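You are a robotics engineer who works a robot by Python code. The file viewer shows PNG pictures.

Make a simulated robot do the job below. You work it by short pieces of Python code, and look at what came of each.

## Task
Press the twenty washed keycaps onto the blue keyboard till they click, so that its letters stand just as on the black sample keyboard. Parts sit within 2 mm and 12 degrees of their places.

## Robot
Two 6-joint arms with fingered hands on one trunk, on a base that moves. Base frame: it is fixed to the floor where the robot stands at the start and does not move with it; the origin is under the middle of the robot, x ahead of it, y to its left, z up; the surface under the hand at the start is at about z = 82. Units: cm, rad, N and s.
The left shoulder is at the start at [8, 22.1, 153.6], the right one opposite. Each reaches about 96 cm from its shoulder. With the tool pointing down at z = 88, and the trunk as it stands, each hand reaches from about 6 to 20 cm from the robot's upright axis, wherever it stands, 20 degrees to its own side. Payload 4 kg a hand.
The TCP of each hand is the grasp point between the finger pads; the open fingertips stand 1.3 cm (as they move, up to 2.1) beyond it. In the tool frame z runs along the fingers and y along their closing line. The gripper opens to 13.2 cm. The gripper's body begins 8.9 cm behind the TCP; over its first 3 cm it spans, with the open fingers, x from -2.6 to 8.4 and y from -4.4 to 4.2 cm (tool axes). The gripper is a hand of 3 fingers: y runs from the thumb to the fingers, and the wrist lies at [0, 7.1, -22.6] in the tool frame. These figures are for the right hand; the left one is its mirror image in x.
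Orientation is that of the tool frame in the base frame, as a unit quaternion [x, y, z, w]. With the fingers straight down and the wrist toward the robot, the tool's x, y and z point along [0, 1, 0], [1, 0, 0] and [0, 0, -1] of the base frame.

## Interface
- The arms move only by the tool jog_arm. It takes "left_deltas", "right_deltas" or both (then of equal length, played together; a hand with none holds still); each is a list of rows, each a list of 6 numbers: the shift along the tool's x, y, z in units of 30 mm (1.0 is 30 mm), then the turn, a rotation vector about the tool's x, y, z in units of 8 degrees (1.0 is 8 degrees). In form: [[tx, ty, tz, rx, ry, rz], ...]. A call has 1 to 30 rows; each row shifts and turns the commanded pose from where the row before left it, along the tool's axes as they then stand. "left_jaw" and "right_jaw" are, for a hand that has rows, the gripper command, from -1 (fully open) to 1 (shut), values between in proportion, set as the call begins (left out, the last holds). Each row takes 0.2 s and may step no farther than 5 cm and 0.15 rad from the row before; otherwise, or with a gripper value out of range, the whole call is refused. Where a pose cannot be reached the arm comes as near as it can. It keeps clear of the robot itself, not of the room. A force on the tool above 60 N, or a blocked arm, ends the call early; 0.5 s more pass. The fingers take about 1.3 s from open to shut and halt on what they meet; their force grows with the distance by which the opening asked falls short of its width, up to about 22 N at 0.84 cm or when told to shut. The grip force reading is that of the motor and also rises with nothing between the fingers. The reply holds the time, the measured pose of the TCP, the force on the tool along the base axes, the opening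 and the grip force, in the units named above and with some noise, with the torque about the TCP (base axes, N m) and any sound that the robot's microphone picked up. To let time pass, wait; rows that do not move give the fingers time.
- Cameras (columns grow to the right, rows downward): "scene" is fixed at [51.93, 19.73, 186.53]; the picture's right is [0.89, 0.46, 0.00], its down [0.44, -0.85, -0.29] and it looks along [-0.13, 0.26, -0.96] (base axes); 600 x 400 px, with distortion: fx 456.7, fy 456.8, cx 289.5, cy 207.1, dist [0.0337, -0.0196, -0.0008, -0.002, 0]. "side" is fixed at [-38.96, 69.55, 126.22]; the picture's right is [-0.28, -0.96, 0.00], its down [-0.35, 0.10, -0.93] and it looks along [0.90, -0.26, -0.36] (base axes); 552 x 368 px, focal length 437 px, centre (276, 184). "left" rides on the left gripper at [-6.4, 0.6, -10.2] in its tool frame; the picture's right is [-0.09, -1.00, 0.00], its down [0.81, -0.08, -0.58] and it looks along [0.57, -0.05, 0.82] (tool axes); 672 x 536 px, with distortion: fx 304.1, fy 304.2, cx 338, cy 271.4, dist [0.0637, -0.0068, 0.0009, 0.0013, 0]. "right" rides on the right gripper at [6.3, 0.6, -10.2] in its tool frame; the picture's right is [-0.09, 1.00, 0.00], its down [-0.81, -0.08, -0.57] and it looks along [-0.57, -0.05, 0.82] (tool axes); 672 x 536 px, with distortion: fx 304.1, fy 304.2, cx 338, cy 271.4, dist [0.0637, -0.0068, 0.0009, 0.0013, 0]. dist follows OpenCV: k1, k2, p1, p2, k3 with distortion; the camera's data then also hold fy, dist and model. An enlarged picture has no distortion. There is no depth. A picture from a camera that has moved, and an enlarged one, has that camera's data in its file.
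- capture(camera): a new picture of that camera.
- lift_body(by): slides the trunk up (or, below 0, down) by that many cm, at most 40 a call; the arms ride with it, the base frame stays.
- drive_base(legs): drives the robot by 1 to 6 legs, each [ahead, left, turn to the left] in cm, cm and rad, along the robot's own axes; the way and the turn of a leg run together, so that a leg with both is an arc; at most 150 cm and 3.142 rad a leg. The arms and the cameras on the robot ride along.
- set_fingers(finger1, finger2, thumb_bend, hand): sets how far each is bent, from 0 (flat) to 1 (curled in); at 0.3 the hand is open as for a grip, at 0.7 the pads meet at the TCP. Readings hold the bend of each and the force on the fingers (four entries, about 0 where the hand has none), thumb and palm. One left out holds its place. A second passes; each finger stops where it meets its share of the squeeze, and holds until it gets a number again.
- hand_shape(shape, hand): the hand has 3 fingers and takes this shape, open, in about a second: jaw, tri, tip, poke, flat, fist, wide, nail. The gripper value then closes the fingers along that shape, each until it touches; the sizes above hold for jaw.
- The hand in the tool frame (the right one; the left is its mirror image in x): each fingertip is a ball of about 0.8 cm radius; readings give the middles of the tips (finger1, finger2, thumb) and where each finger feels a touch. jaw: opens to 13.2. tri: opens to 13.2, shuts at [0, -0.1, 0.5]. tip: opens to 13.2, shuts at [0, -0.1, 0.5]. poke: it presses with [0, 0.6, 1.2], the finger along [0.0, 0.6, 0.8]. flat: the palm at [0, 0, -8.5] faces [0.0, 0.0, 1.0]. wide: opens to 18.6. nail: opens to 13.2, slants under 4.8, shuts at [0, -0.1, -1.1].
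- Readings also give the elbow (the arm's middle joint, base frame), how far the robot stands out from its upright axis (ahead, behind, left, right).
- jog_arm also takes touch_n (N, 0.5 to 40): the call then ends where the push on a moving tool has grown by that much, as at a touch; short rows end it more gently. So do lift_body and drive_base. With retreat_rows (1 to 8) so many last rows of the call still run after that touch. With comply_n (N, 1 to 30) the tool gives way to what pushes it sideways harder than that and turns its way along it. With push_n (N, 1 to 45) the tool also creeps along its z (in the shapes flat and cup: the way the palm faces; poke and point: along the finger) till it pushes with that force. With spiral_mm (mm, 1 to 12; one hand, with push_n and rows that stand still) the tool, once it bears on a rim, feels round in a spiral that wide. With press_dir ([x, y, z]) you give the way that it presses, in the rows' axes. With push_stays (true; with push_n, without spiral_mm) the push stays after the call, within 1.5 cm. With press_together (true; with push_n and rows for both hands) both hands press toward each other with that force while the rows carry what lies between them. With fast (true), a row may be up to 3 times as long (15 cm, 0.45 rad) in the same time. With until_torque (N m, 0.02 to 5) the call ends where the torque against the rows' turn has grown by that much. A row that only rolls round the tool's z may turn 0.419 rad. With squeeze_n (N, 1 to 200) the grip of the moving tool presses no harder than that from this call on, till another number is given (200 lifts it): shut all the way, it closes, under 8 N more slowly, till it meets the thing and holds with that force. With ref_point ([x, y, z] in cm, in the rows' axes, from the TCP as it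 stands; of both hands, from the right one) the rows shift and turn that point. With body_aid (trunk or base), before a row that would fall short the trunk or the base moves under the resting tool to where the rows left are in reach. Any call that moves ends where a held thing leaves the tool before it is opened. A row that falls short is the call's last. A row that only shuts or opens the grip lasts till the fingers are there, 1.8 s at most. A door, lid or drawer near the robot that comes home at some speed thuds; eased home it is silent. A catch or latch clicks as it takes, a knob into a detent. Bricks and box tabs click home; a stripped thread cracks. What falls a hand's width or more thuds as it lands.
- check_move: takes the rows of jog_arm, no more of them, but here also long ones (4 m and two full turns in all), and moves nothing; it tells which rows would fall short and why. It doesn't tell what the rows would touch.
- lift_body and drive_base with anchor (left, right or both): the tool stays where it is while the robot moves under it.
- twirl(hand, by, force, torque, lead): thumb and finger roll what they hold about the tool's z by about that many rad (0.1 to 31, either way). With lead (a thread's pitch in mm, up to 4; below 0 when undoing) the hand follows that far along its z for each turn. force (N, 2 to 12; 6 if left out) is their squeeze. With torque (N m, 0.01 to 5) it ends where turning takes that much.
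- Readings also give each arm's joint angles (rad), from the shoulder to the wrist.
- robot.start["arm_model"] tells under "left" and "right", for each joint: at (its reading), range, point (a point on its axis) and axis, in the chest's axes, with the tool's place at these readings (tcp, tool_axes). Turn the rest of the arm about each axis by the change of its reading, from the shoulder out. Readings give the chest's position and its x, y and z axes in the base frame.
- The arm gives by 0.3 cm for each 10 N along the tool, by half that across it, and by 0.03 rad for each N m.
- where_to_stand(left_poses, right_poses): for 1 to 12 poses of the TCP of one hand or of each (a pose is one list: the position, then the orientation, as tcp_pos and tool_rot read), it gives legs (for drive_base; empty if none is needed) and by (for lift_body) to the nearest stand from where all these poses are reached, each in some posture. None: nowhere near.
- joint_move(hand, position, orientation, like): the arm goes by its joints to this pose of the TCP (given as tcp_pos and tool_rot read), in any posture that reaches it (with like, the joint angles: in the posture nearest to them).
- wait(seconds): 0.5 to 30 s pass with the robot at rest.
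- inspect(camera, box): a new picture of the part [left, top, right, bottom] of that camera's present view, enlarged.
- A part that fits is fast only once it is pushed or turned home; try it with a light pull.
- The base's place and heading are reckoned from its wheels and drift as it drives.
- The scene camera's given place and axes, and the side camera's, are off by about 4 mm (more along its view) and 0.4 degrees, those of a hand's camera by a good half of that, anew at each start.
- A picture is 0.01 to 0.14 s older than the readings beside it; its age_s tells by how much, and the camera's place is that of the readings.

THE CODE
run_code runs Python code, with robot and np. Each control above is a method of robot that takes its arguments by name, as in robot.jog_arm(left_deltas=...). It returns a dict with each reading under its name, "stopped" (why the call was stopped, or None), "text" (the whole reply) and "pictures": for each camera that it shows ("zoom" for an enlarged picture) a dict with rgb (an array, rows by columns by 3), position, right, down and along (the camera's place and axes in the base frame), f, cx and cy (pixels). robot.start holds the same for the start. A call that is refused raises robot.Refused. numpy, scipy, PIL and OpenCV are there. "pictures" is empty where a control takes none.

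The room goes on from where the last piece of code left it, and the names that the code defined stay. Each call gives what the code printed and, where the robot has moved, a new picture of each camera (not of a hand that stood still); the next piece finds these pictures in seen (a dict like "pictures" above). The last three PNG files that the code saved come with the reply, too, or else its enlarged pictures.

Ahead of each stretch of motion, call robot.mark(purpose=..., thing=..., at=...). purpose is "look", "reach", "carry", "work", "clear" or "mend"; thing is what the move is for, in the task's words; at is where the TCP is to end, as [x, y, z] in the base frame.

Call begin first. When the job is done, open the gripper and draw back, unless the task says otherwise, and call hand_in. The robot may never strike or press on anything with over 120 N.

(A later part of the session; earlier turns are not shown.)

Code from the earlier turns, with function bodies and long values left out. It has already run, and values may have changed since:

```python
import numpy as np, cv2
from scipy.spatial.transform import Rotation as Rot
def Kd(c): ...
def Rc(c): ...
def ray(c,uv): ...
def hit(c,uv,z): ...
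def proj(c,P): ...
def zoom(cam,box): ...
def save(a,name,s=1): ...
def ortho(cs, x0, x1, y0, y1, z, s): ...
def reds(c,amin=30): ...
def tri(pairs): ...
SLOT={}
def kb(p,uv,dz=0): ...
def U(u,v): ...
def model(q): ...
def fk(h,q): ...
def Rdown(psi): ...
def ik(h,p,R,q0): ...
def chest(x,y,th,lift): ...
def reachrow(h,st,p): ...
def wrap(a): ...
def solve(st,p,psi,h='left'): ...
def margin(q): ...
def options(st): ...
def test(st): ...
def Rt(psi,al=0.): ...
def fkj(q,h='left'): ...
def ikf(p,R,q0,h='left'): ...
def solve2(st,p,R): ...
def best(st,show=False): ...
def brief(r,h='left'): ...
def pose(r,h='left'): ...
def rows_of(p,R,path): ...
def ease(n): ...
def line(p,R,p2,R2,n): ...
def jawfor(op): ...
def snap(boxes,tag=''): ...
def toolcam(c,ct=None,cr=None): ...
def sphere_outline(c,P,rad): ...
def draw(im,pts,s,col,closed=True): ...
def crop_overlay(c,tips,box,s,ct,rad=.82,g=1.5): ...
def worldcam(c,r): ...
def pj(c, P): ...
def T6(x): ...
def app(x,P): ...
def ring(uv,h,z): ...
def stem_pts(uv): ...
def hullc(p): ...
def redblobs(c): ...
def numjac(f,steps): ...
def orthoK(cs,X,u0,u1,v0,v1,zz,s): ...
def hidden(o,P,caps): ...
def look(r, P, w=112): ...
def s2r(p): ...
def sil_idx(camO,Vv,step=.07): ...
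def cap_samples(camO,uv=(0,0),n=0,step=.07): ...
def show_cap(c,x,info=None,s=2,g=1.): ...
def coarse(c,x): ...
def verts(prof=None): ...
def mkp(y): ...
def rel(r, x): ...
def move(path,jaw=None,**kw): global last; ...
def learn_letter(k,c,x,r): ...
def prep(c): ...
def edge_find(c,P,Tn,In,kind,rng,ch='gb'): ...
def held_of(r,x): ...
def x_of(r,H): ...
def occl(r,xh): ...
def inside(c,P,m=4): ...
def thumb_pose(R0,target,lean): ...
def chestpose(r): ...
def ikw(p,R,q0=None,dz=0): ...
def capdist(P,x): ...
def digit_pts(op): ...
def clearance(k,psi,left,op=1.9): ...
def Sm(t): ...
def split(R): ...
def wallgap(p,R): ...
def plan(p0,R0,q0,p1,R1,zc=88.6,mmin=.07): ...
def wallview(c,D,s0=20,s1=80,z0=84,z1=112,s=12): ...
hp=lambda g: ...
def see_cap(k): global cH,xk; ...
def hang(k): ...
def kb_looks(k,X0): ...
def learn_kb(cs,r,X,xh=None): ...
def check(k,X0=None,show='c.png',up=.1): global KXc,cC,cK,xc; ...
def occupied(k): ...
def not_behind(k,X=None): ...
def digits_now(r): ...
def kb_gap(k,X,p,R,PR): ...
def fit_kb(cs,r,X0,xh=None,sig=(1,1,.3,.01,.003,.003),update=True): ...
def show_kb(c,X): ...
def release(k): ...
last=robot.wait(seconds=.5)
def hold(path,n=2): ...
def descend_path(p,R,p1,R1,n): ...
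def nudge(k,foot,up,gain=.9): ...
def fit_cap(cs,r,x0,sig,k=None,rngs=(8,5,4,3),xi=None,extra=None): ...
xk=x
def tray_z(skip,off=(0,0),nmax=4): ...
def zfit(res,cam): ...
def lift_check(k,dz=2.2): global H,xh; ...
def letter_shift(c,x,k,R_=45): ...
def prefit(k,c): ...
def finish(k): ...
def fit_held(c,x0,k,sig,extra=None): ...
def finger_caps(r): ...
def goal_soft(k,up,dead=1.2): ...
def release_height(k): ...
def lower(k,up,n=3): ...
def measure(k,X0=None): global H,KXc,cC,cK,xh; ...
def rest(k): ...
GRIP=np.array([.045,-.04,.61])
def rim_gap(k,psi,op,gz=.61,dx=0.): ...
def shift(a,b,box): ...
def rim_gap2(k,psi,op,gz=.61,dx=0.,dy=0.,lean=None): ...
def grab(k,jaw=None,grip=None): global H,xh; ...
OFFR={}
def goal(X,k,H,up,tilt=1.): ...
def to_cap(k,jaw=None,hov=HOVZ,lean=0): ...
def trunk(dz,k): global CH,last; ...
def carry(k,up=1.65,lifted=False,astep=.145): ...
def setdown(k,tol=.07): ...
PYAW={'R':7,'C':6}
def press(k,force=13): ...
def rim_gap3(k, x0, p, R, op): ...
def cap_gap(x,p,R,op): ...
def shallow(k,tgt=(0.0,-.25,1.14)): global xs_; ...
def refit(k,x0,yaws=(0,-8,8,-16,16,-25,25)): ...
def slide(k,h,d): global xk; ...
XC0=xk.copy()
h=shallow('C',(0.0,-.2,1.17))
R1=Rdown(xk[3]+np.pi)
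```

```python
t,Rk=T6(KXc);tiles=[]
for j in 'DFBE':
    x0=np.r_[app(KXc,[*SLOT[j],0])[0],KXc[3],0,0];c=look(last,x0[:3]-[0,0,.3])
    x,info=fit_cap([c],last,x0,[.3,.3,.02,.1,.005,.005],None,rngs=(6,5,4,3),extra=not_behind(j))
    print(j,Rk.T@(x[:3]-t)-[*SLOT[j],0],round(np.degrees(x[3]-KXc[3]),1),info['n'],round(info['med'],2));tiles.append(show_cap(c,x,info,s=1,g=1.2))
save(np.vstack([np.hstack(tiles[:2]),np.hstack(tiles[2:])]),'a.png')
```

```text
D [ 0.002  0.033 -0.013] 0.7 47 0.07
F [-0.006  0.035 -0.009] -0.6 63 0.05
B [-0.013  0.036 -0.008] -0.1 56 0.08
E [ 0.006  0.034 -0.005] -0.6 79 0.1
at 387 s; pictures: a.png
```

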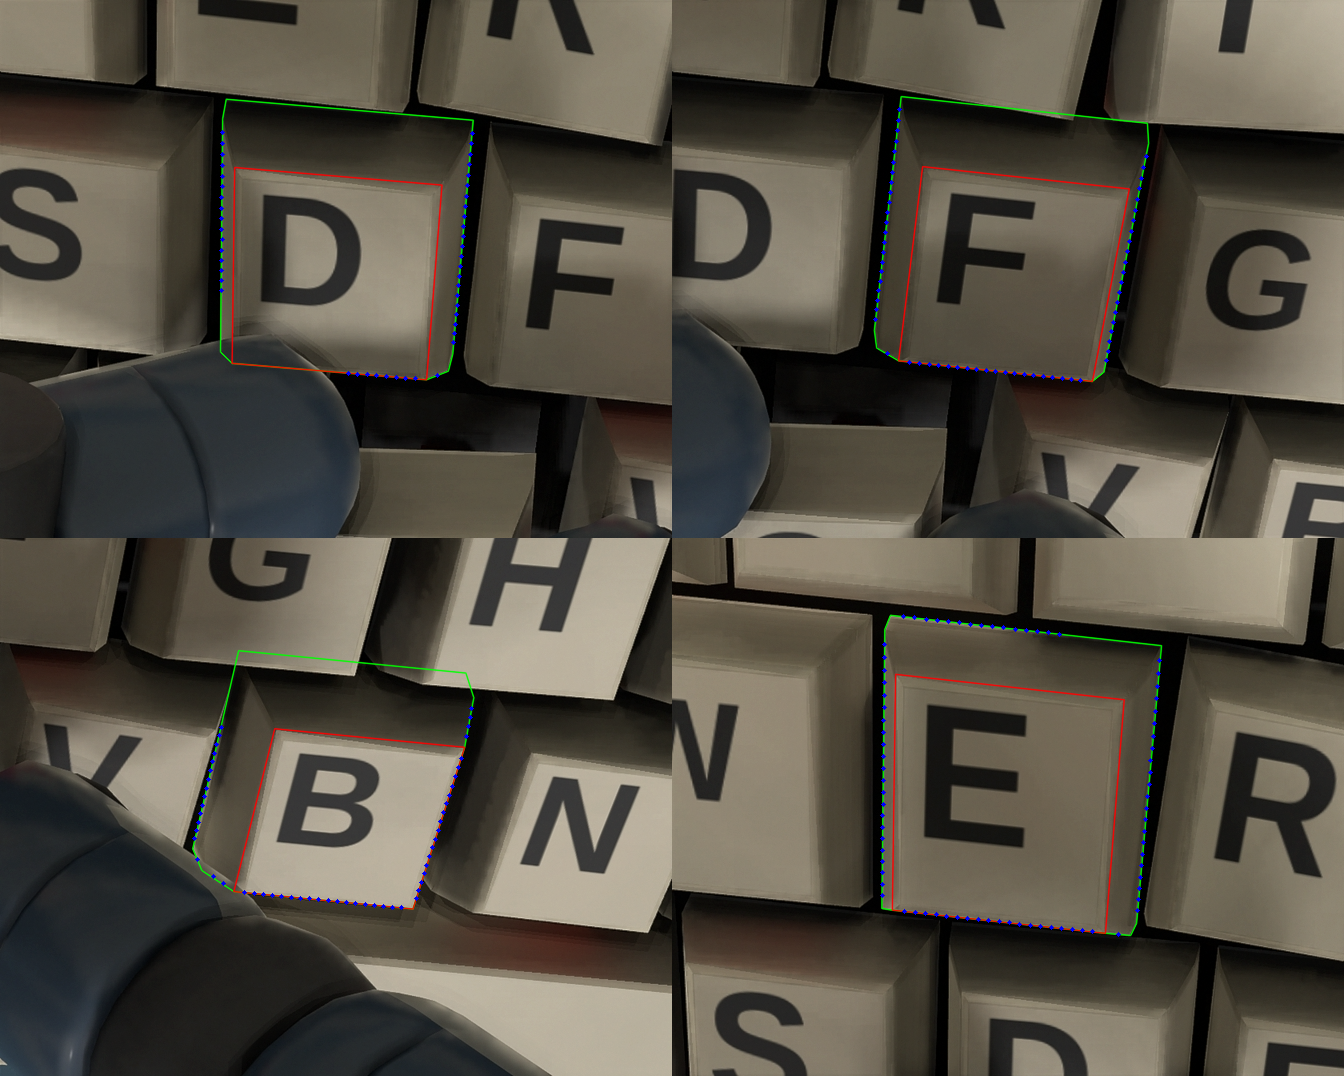

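```python
OFFR['C']=[0,0,2.2];SLOT['C']=tuple(np.array(SLOT['C'])+[0,.02])
rest('C')
```

```text
release height 1.0
t 388.2 stop None tcp [56.3, 68.54, 86.42] F [-0.6, -0.1, 0.6] open 0.92 grip 2.8
 held [ 0.076 -0.154  0.659] [ 1.48   0.606 -4.313] 120 0.12 -0.003 | kb [59.25  66.649 84.715] [-65.147  -0.013  -0.019] {'used': '6ABDEFGHJMNQRSTUVWY', 'med': 0.21}
 cap off slot (u,v,up) [ 0.02  -0.096  1.041] ang [-0.999  0.655  3.131]
   [0.7, 1.5, 0.0, 0.0, 2.3, 0.0]
t 388.9 stop None tcp [56.53, 68.63, 86.26] F [-1.0, 0.4, -0.2] open 0.92 grip 2.7
 held [ 0.075 -0.154  0.659] [ 1.451  0.604 -4.317] 115 0.11 -0.003 | kb [59.336 66.712 84.582] [-65.135   0.043  -0.011] {'used': 'ABDEFGHJMNQRSTUWY', 'med': 0.19}
 cap off slot (u,v,up) [0.053 0.045 1.012] ang [-1.088  0.768  3.124]
   [0.7, 1.5, 0.0, 0.0, 2.2, 0.0]
t 390.8 stop None tcp [56.42, 68.78, 86.77] F [0.3, 0.3, -0.3] open 1.9 grip 0.0
 kb [59.27  66.843 84.664] [-65.167   0.054  -0.018] {'used': '56ABDEFGHJMNQRSTUVWY', 'med': 0.19}
 cap C top off (u,v,up) [-0.006  0.016  0.074] ang [-0.196 -0.476  1.032] 133 0.09 0.6999999
 learnt []
t 393.7 stop stopped in row 11 (left hand): the force on the tool changed by as much as was asked; the commanded pose now lies on the row's line, as far along as the tool got tcp [55.53, 70.19, 86.38] F [-1.2, -0.2, 5.9] open 1.95 grip 0.1
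   >> ['heard: snap', "stopped in row 11 (left hand): the force on the tool changed by as much as was asked; the commanded pose now lies on the row's line, as far along as the tool got"]
 kb [59.199 66.754 84.517] [-65.171   0.06    0.027] {'used': '56ABDEFGHJMNQRSTVWXYlalt', 'med': 0.22}
 cap C top off (u,v,up) [-0.006  0.013 -0.026] ang [ 0.291 -0.032  0.784] 53 0.03 0.24188004
 pressed C True [0.0, 0.0, 0.1, 0.0, 5.5, 0.0] [None, None, [0.11, -2.0, 1.43]]
 learnt []
DONE C ['G', 'H', 'J', 'F', 'D', 'S', 'M', 'N', 'X', 'K', 'I', 'U', 'Y', 'V', 'T', 'E', 'R', 'W', 'B', 'C']
at 394 s; pictures: scene, left, side, b.png, c.png, d.png
```

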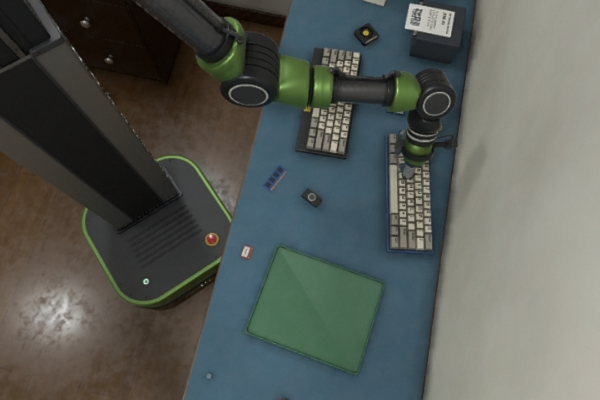

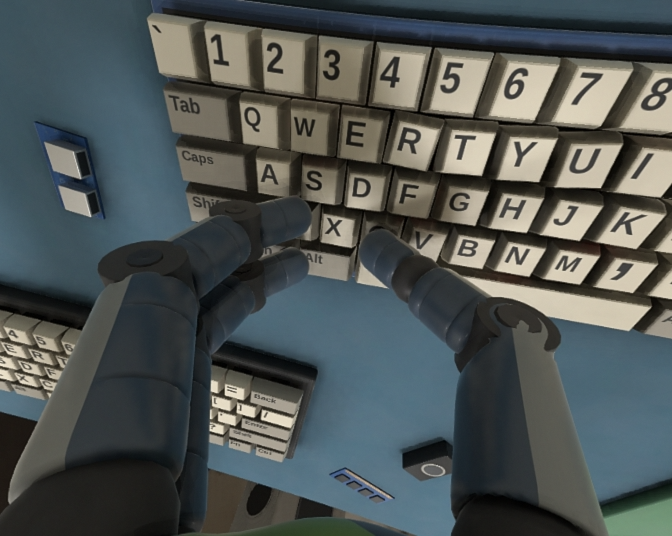

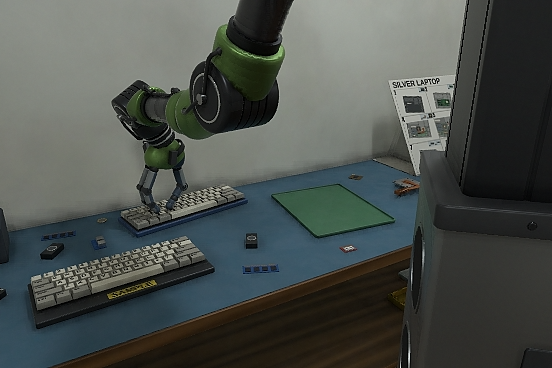

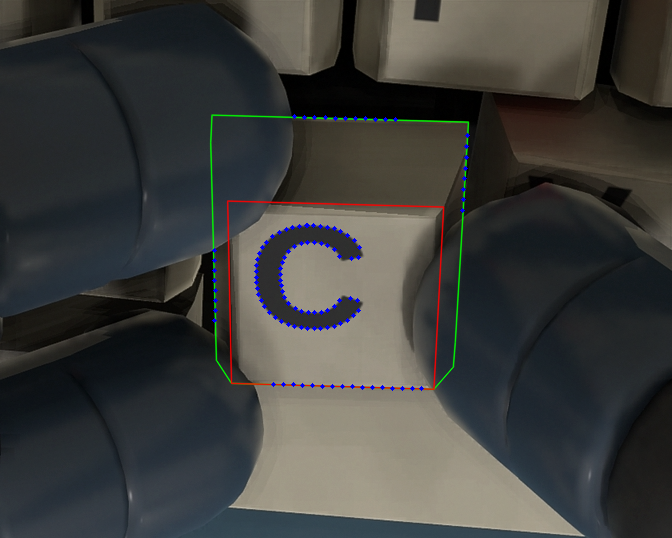

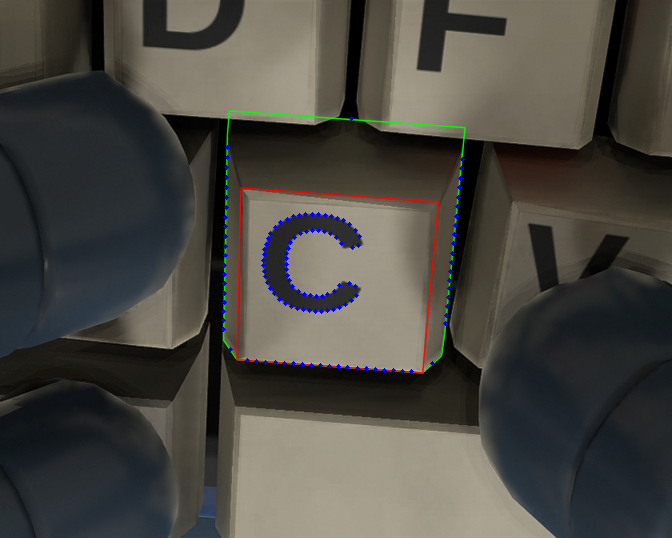

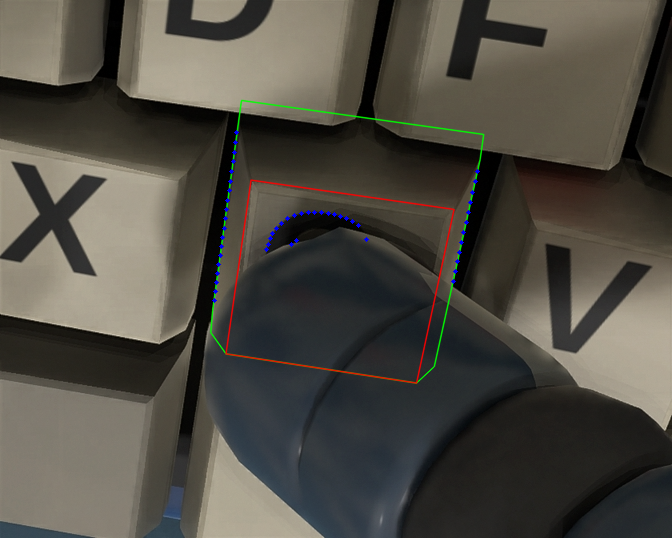

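```python
def survey(keys):
    t,Rk=T6(KXc)
    for j in keys:
        x0=np.r_[app(KXc,[*SLOT[j],0])[0],KXc[3],0,0];c=look(last,x0[:3]-[0,0,.3],w=130)
        best=None
        for dy in (0,4,-4):
            xi=x0.copy();xi[3]+=np.radians(dy)
            x,info=fit_cap([c],last,xi,[.3,.3,.3,.2,.03,.03],j,rngs=(8,6,4,3),extra=not_behind(j))
            if best is None or info['inl']>best[1]['inl']: best=(x,info)
        x,info=best
        print(j,(Rk.T@(x[:3]-t)-[*SLOT[j],0]).round(2),np.degrees(Rot.from_matrix(Rk.T@T6(x)[1]).as_rotvec()).round(1),info['n'],round(info['med'],2))
survey('WERTYUISDFGHJKXVBNM')
p,R=pose(last);p1=np.array([46.,54.,101.]);R1=Rdown(np.radians(112))
path=[(p+[0,0,.7],R),(p+[0,0,2.2],R)]
pa=p+[0,0,2.2];w=Rot.from_matrix(R.T@R1).as_rotvec()
for t in np.arange(1,10)/9:
    hh=Sm(t);path.append((np.r_[pa[:2]+(p1-pa)[:2]*hh,pa[2]+(p1[2]-pa[2])*(1-(1-t)**1.7)],R@Rot.from_rotvec(w*hh).as_matrix()))
print([round(wallgap(*x),1) for x in path],robot.check_move(left_deltas=rows_of(p,R,path))['text'])
q=np.array(last['left_joint angles'])
for x in path: q,m=ikw(*x,q);print(round(float(m),2),end=' ')
RET=path
```

```text
W [-0.03 -0.01 -0.09] [ 2.9 -2.   0.3] 155 0.32
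E [-0.   -0.   -0.03] [ 2.8 -0.1 -0.7] 166 0.24
R [-0.03  0.02  0.02] [ 1.1 -1.4 -4.3] 163 0.13
T [ 0.04 -0.02 -0.14] [2.8 1.2 2.5] 117 0.28
Y [ 0.01  0.01 -0.08] [ 1.6 -1.2  4.3] 109 0.16
U [ 0.35 -0.13 -0.59] [ 2.2 -4.3  7.5] 109 0.4
I [ 0.27 -0.07 -0.36] [ 0.1  0.7 -0.4] 77 0.37
S [-0.01 -0.02 -0.04] [ 0.1 -0.5 -0.7] 120 0.06
D [-0.   -0.01 -0.04] [ 4.4 -0.2  0.7] 146 0.25
F [ 0.01 -0.04 -0.05] [-3.2  1.  -1. ] 130 0.21
G [ 0.12 -0.15 -0.42] [ 1.  -2.4  0.5] 143 0.64
H [ 0.03 -0.02 -0.11] [ 1.8 -1.1  1.5] 119 0.11
J [ 0.06 -0.02 -0.12] [ 1.2 -0.1 -0.7] 95 0.24
K [ 0.47 -0.22 -0.6 ] [ 0.  -1.5 -1.7] 103 0.41
X [-0.   -0.01 -0.04] [ 4.1 -0.1 -1.6] 125 0.38
V [ 0.09 -0.27 -0.47] [-0.3 -1.1 -3.4] 94 0.25
B [-0.02  0.02  0.01] [ 2.2 -0.1  0.7] 127 0.27
N [ 0.05 -0.05 -0.14] [ 1.5 -0.9 -0.7] 129 0.14
M [ 0.11 -0.08 -0.18] [ 1.3 -0.5  0.8] 133 0.31
[np.float64(4.7), np.float64(4.7), np.float64(5.2), np.float64(6.4), np.float64(8.3), np.float64(10.4), np.float64(12.6), np.float64(14.8), np.float64(16.6), np.float64(17.8), np.float64(18.3)] every row is in reach
left fingertips at the last pose, as now bent (base frame): [[46.6, 56.0, 100.3], [44.3, 55.1, 100.3], [46.8, 52.2, 100.3]]
0.47 0.43 0.37 0.31 0.25 0.21 0.18 0.16 0.16 0.15 0.15
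at 394 s; pictures: scene, side, 1078_zoom.png, 1079_zoom.png, 1080_zoom.png
```

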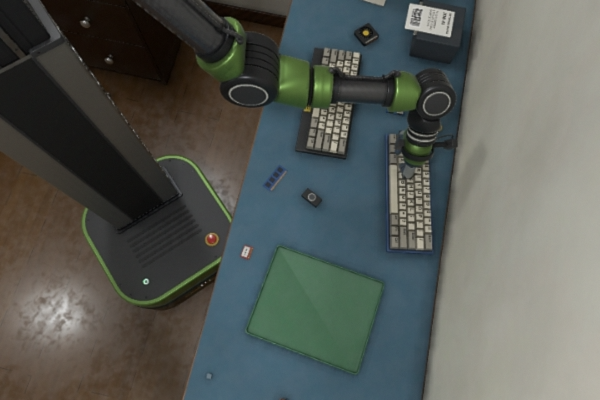

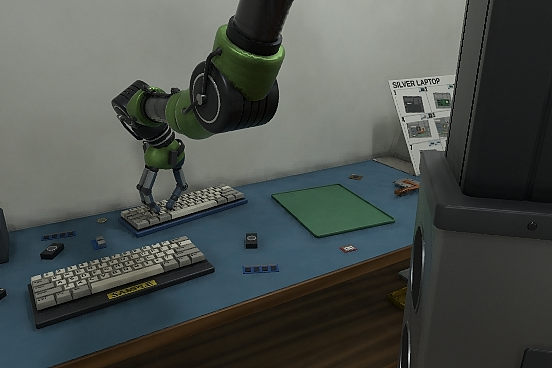

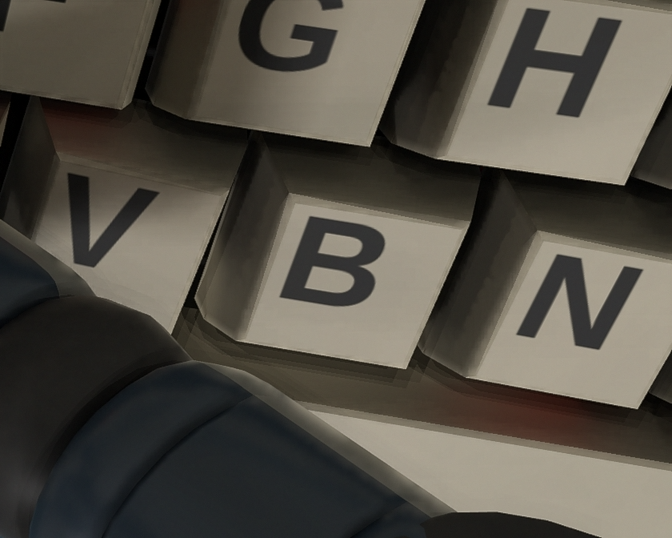

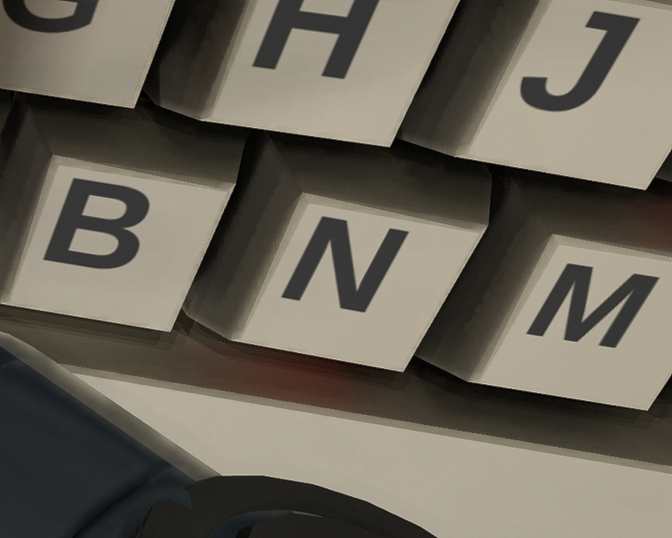

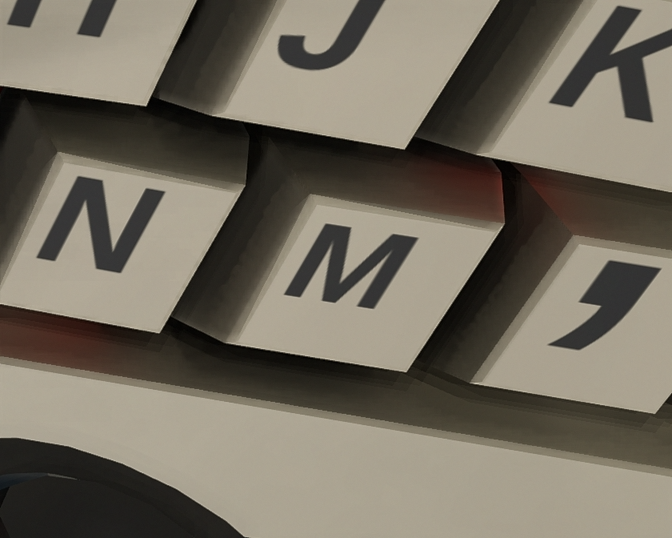

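```python
def survey(keys):
    t,Rk=T6(KXc);out={}
    for j in keys:
        x0=np.r_[app(KXc,[*SLOT[j],0])[0],KXc[3],0,0];c=look(last,x0[:3]-[0,0,.3],w=130)
        best=None
        for dy in (0,4,-4):
            xi=x0.copy();xi[3]+=np.radians(dy)
            x,info=fit_cap([c],last,xi,[.3,.3,.003,.2,.002,.002],j,rngs=(8,6,4,3),extra=not_behind(j))
            if best is None or info['inl']>best[1]['inl']: best=(x,info)
        x,info=best
        print(j,(Rk.T@(x[:3]-t)-[*SLOT[j],0]).round(2),np.degrees(x[3]-KXc[3]).round(1),info['n'],round(info['med'],2))
survey('WERTYUISDFGHJKXVBNM')
robot.mark(purpose='clear',thing='blue keyboard',at=[46,54,101])
move(RET,jaw=-1.0)
zb=zoom('scene',[335,135,485,235]);zsm=zoom('scene',[255,50,405,150])
zb=zoom('scene',[360,147,460,213]);zsm=zoom('scene',[282,60,382,126])
save(np.hstack([np.rot90(zb['rgb'],1),np.rot90(zsm['rgb'],1)]),'a.png',1.6)
```

```text
W [-0.    0.04  0.  ] 0.1 149 0.42
E [ 0. -0. -0.] -0.6 142 0.15
R [-0.02  0.02 -0.  ] -3.6 164 0.64
T [0.01 0.04 0.  ] 2.3 99 0.32
Y [-0.02  0.03  0.  ] 3.9 110 0.29
U [ 0.02 -0.01 -0.  ] 5.8 101 0.26
I [0.03 0.03 0.  ] -0.3 66 0.15
S [-0.   -0.01 -0.  ] -0.6 120 0.18
D [-0.   -0.01 -0.  ] 0.8 128 0.18
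F [-0.   -0.01 -0.  ] -0.8 110 0.27
G [ 0.   -0.02 -0.  ] -1.6 92 0.19
H [-0.02  0.01 -0.  ] 0.7 114 0.12
J [-0.01  0.01 -0.  ] -1.7 92 0.38
K [ 0.02 -0.01 -0.  ] -2.6 77 0.06
X [-0.   -0.01 -0.  ] -1.4 105 0.09
V [ 0.   -0.01 -0.  ] -3.5 80 0.05
B [-0.02  0.01 -0.  ] -0.2 110 0.13
N [-0.02  0.01 -0.  ] -1.4 125 0.19
M [-0.02  0.01 -0.  ] -0.1 116 0.13
t 396.7 stop None tcp [46.01, 53.88, 100.87] F [0.2, -0.3, -0.1] open 13.17 grip 0.1
at 397 s; pictures: scene, left, side, a.png
```

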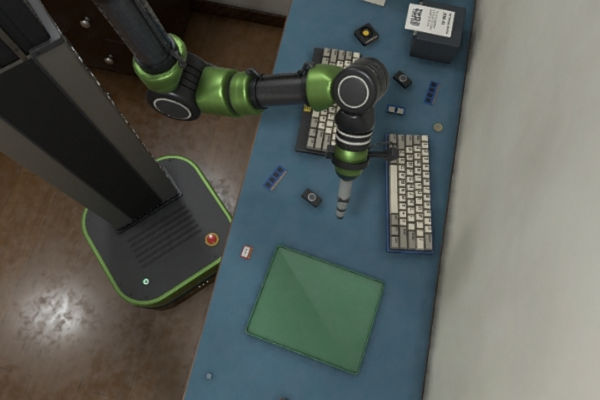

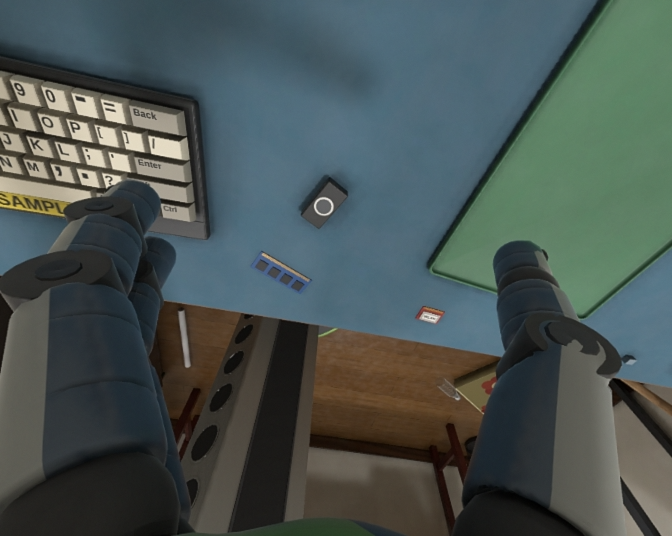

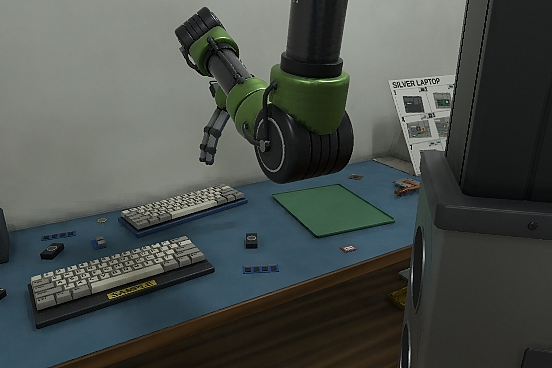

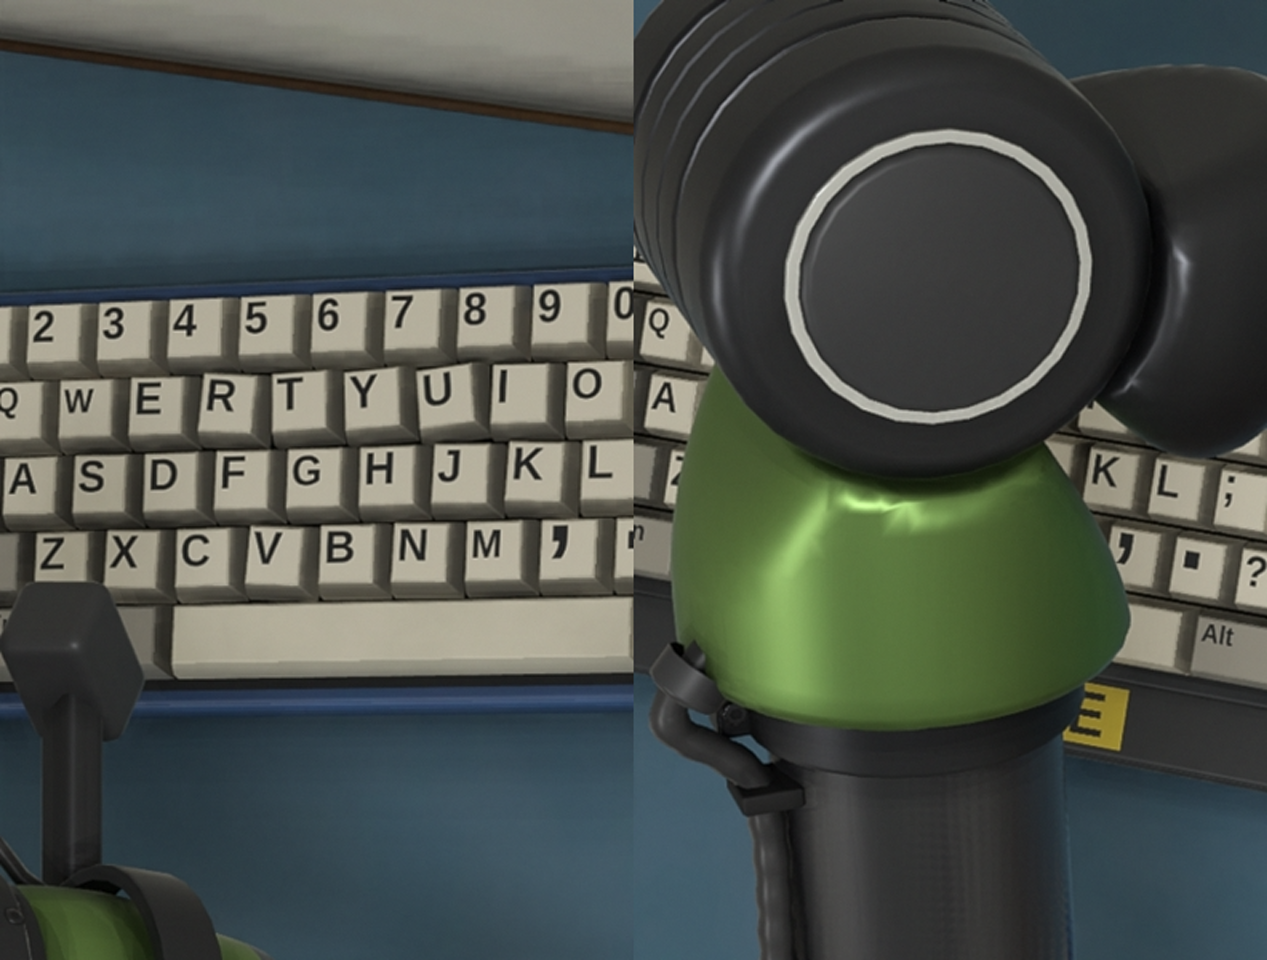

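```python
z1_=zoom('side',[60,235,190,305]);z2_=zoom('side',[135,180,235,235])
save(np.vstack([z1_['rgb'],z2_['rgb']]),'a.png',2.2)
a=robot.start['pictures']['scene']['rgb'];b=robot.capture(camera='scene')['pictures']['scene']['rgb']
a2=robot.start['pictures']['side']['rgb'];b2=robot.capture(camera='side')['pictures']['side']['rgb']
save(np.vstack([np.hstack([a,b]),np.pad(np.hstack([a2,b2]),((0,0),(0,96),(0,0)))]),'b.png')
af,bf=a.astype(np.float32),b.astype(np.float32)
for n,bx in dict(kb=(385,225,435,255),obj=(300,186,325,210),ram=(262,162,290,194),wlan=(238,243,256,262),tray=(345,355,370,380),box=(405,5,465,62),knob=(354,22,380,46),k2=(392,70,412,90),ram2=(423,78,440,106),coin=(431,120,445,134)).items(): print(n,shift(af,bf,bx))
print('sample (side)',shift(a2.astype(np.float32),b2.astype(np.float32),(25,240,215,330)))
for nm in ('zs','zs2','zs3','zs4','zs5','zs6','zk'):
    v=globals().get(nm);print(nm,type(v),v['rgb'].shape if isinstance(v,dict) and 'rgb' in v else '')
```

```text
kb (array([0.06, 0.08], dtype=float32), 0.99)
obj (array([-0.,  0.], dtype=float32), 1.0)
ram (array([-0.  ,  0.01], dtype=float32), 0.99)
wlan (array([-0.06,  0.08], dtype=float32), 1.0)
tray (array([-0.25,  0.09], dtype=float32), 0.51)
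box (array([0.01, 0.  ], dtype=float32), 1.0)
knob (array([0.05, 0.04], dtype=float32), 0.98)
k2 (array([-0.07,  0.14], dtype=float32), 0.96)
ram2 (array([-0.05, -0.  ], dtype=float32), 1.0)
coin (array([-0.02,  0.01], dtype=float32), 1.0)
sample (side) (array([-0.  ,  0.01], dtype=float32), 0.96)
zs <class 'dict'> (368, 552, 3)
zs2 <class 'dict'> (368, 552, 3)
zs3 <class 'dict'> (368, 552, 3)
zs4 <class 'dict'> (368, 552, 3)
zs5 <class 'dict'> (368, 552, 3)
zs6 <class 'dict'> (368, 552, 3)
zk <class 'dict'> (396, 600, 3)
at 397 s; pictures: a.png, b.png
```

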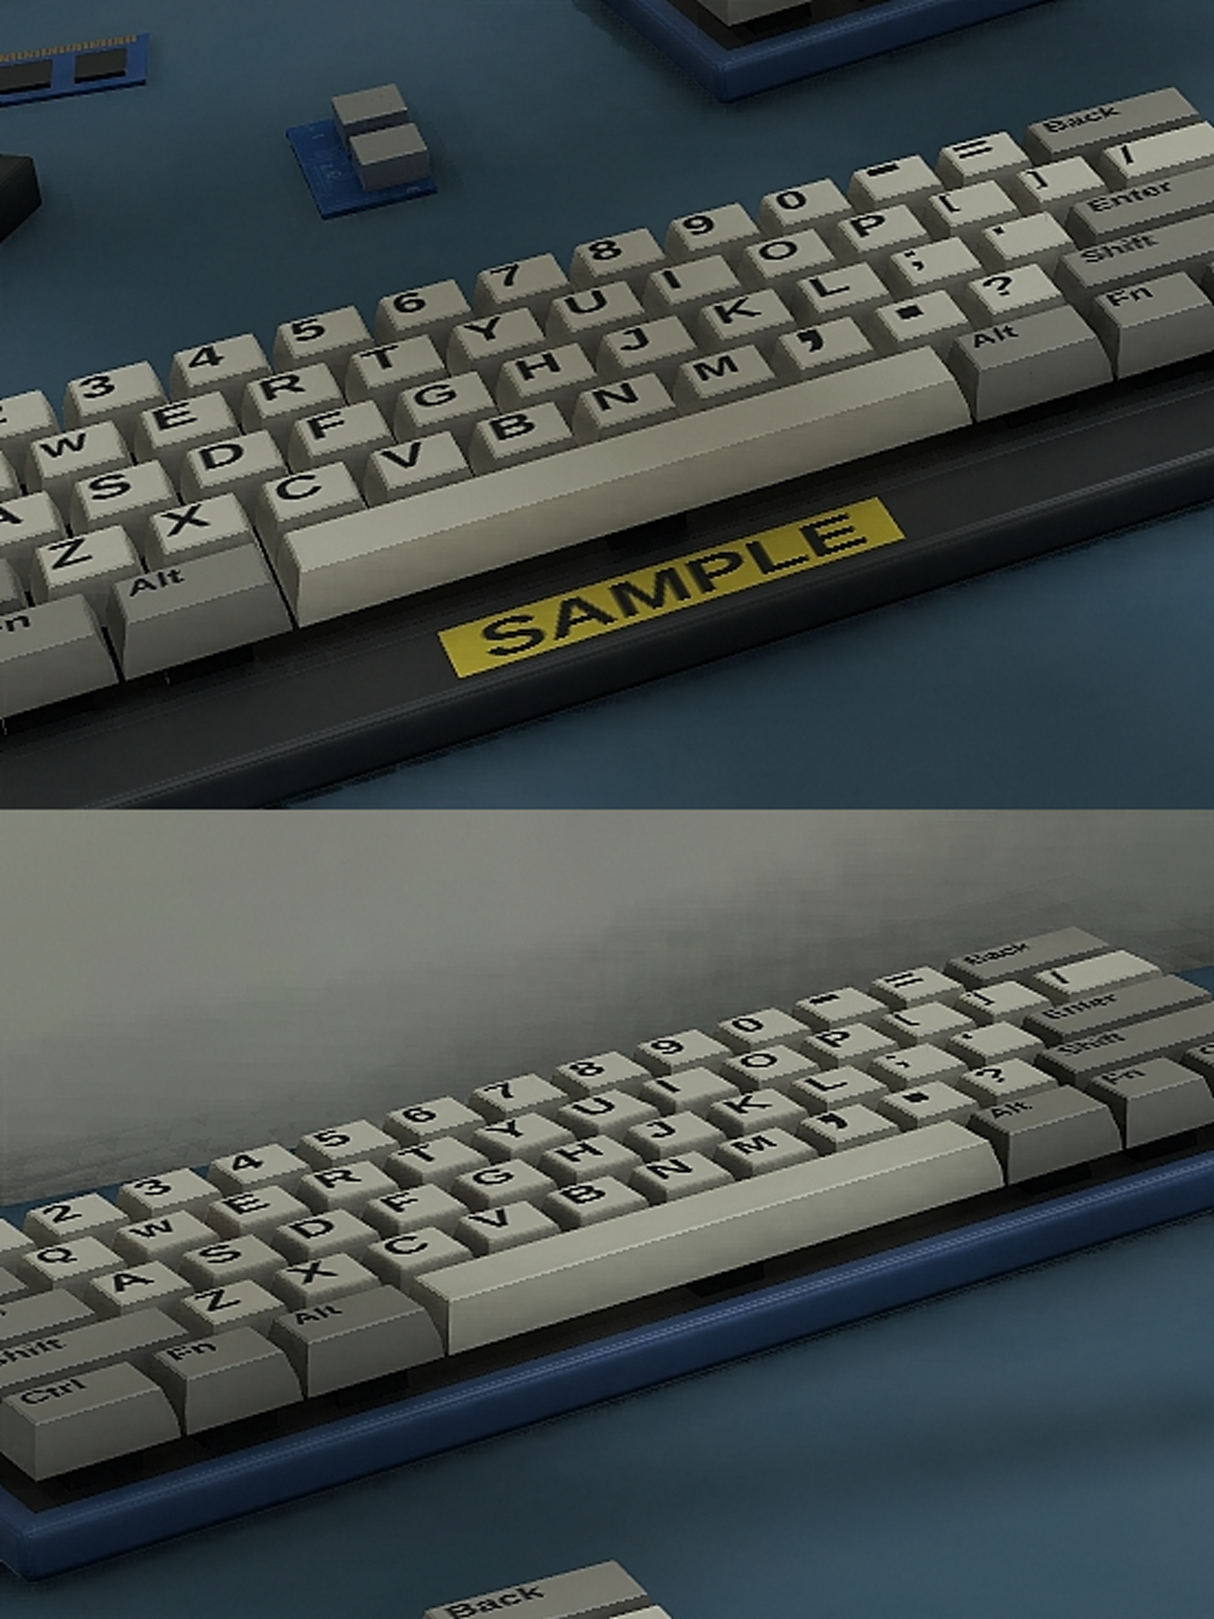

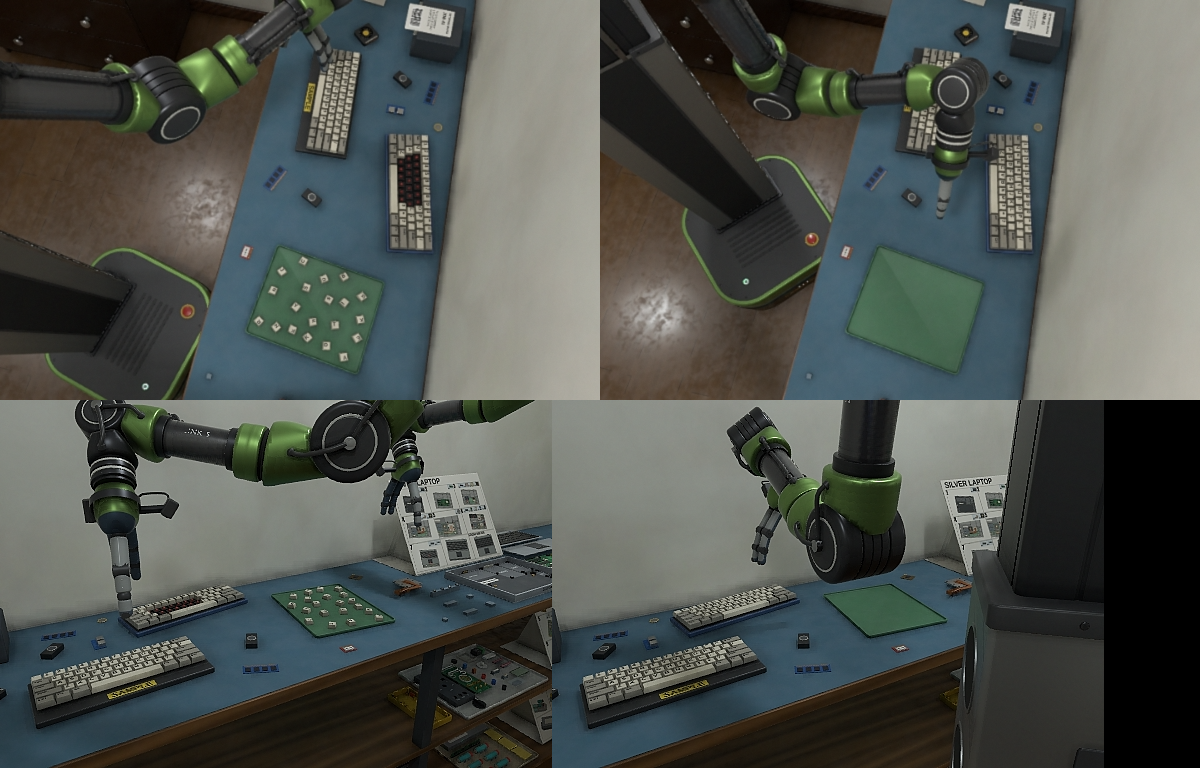

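Request:
hand_in()

```text
Handed in.
```

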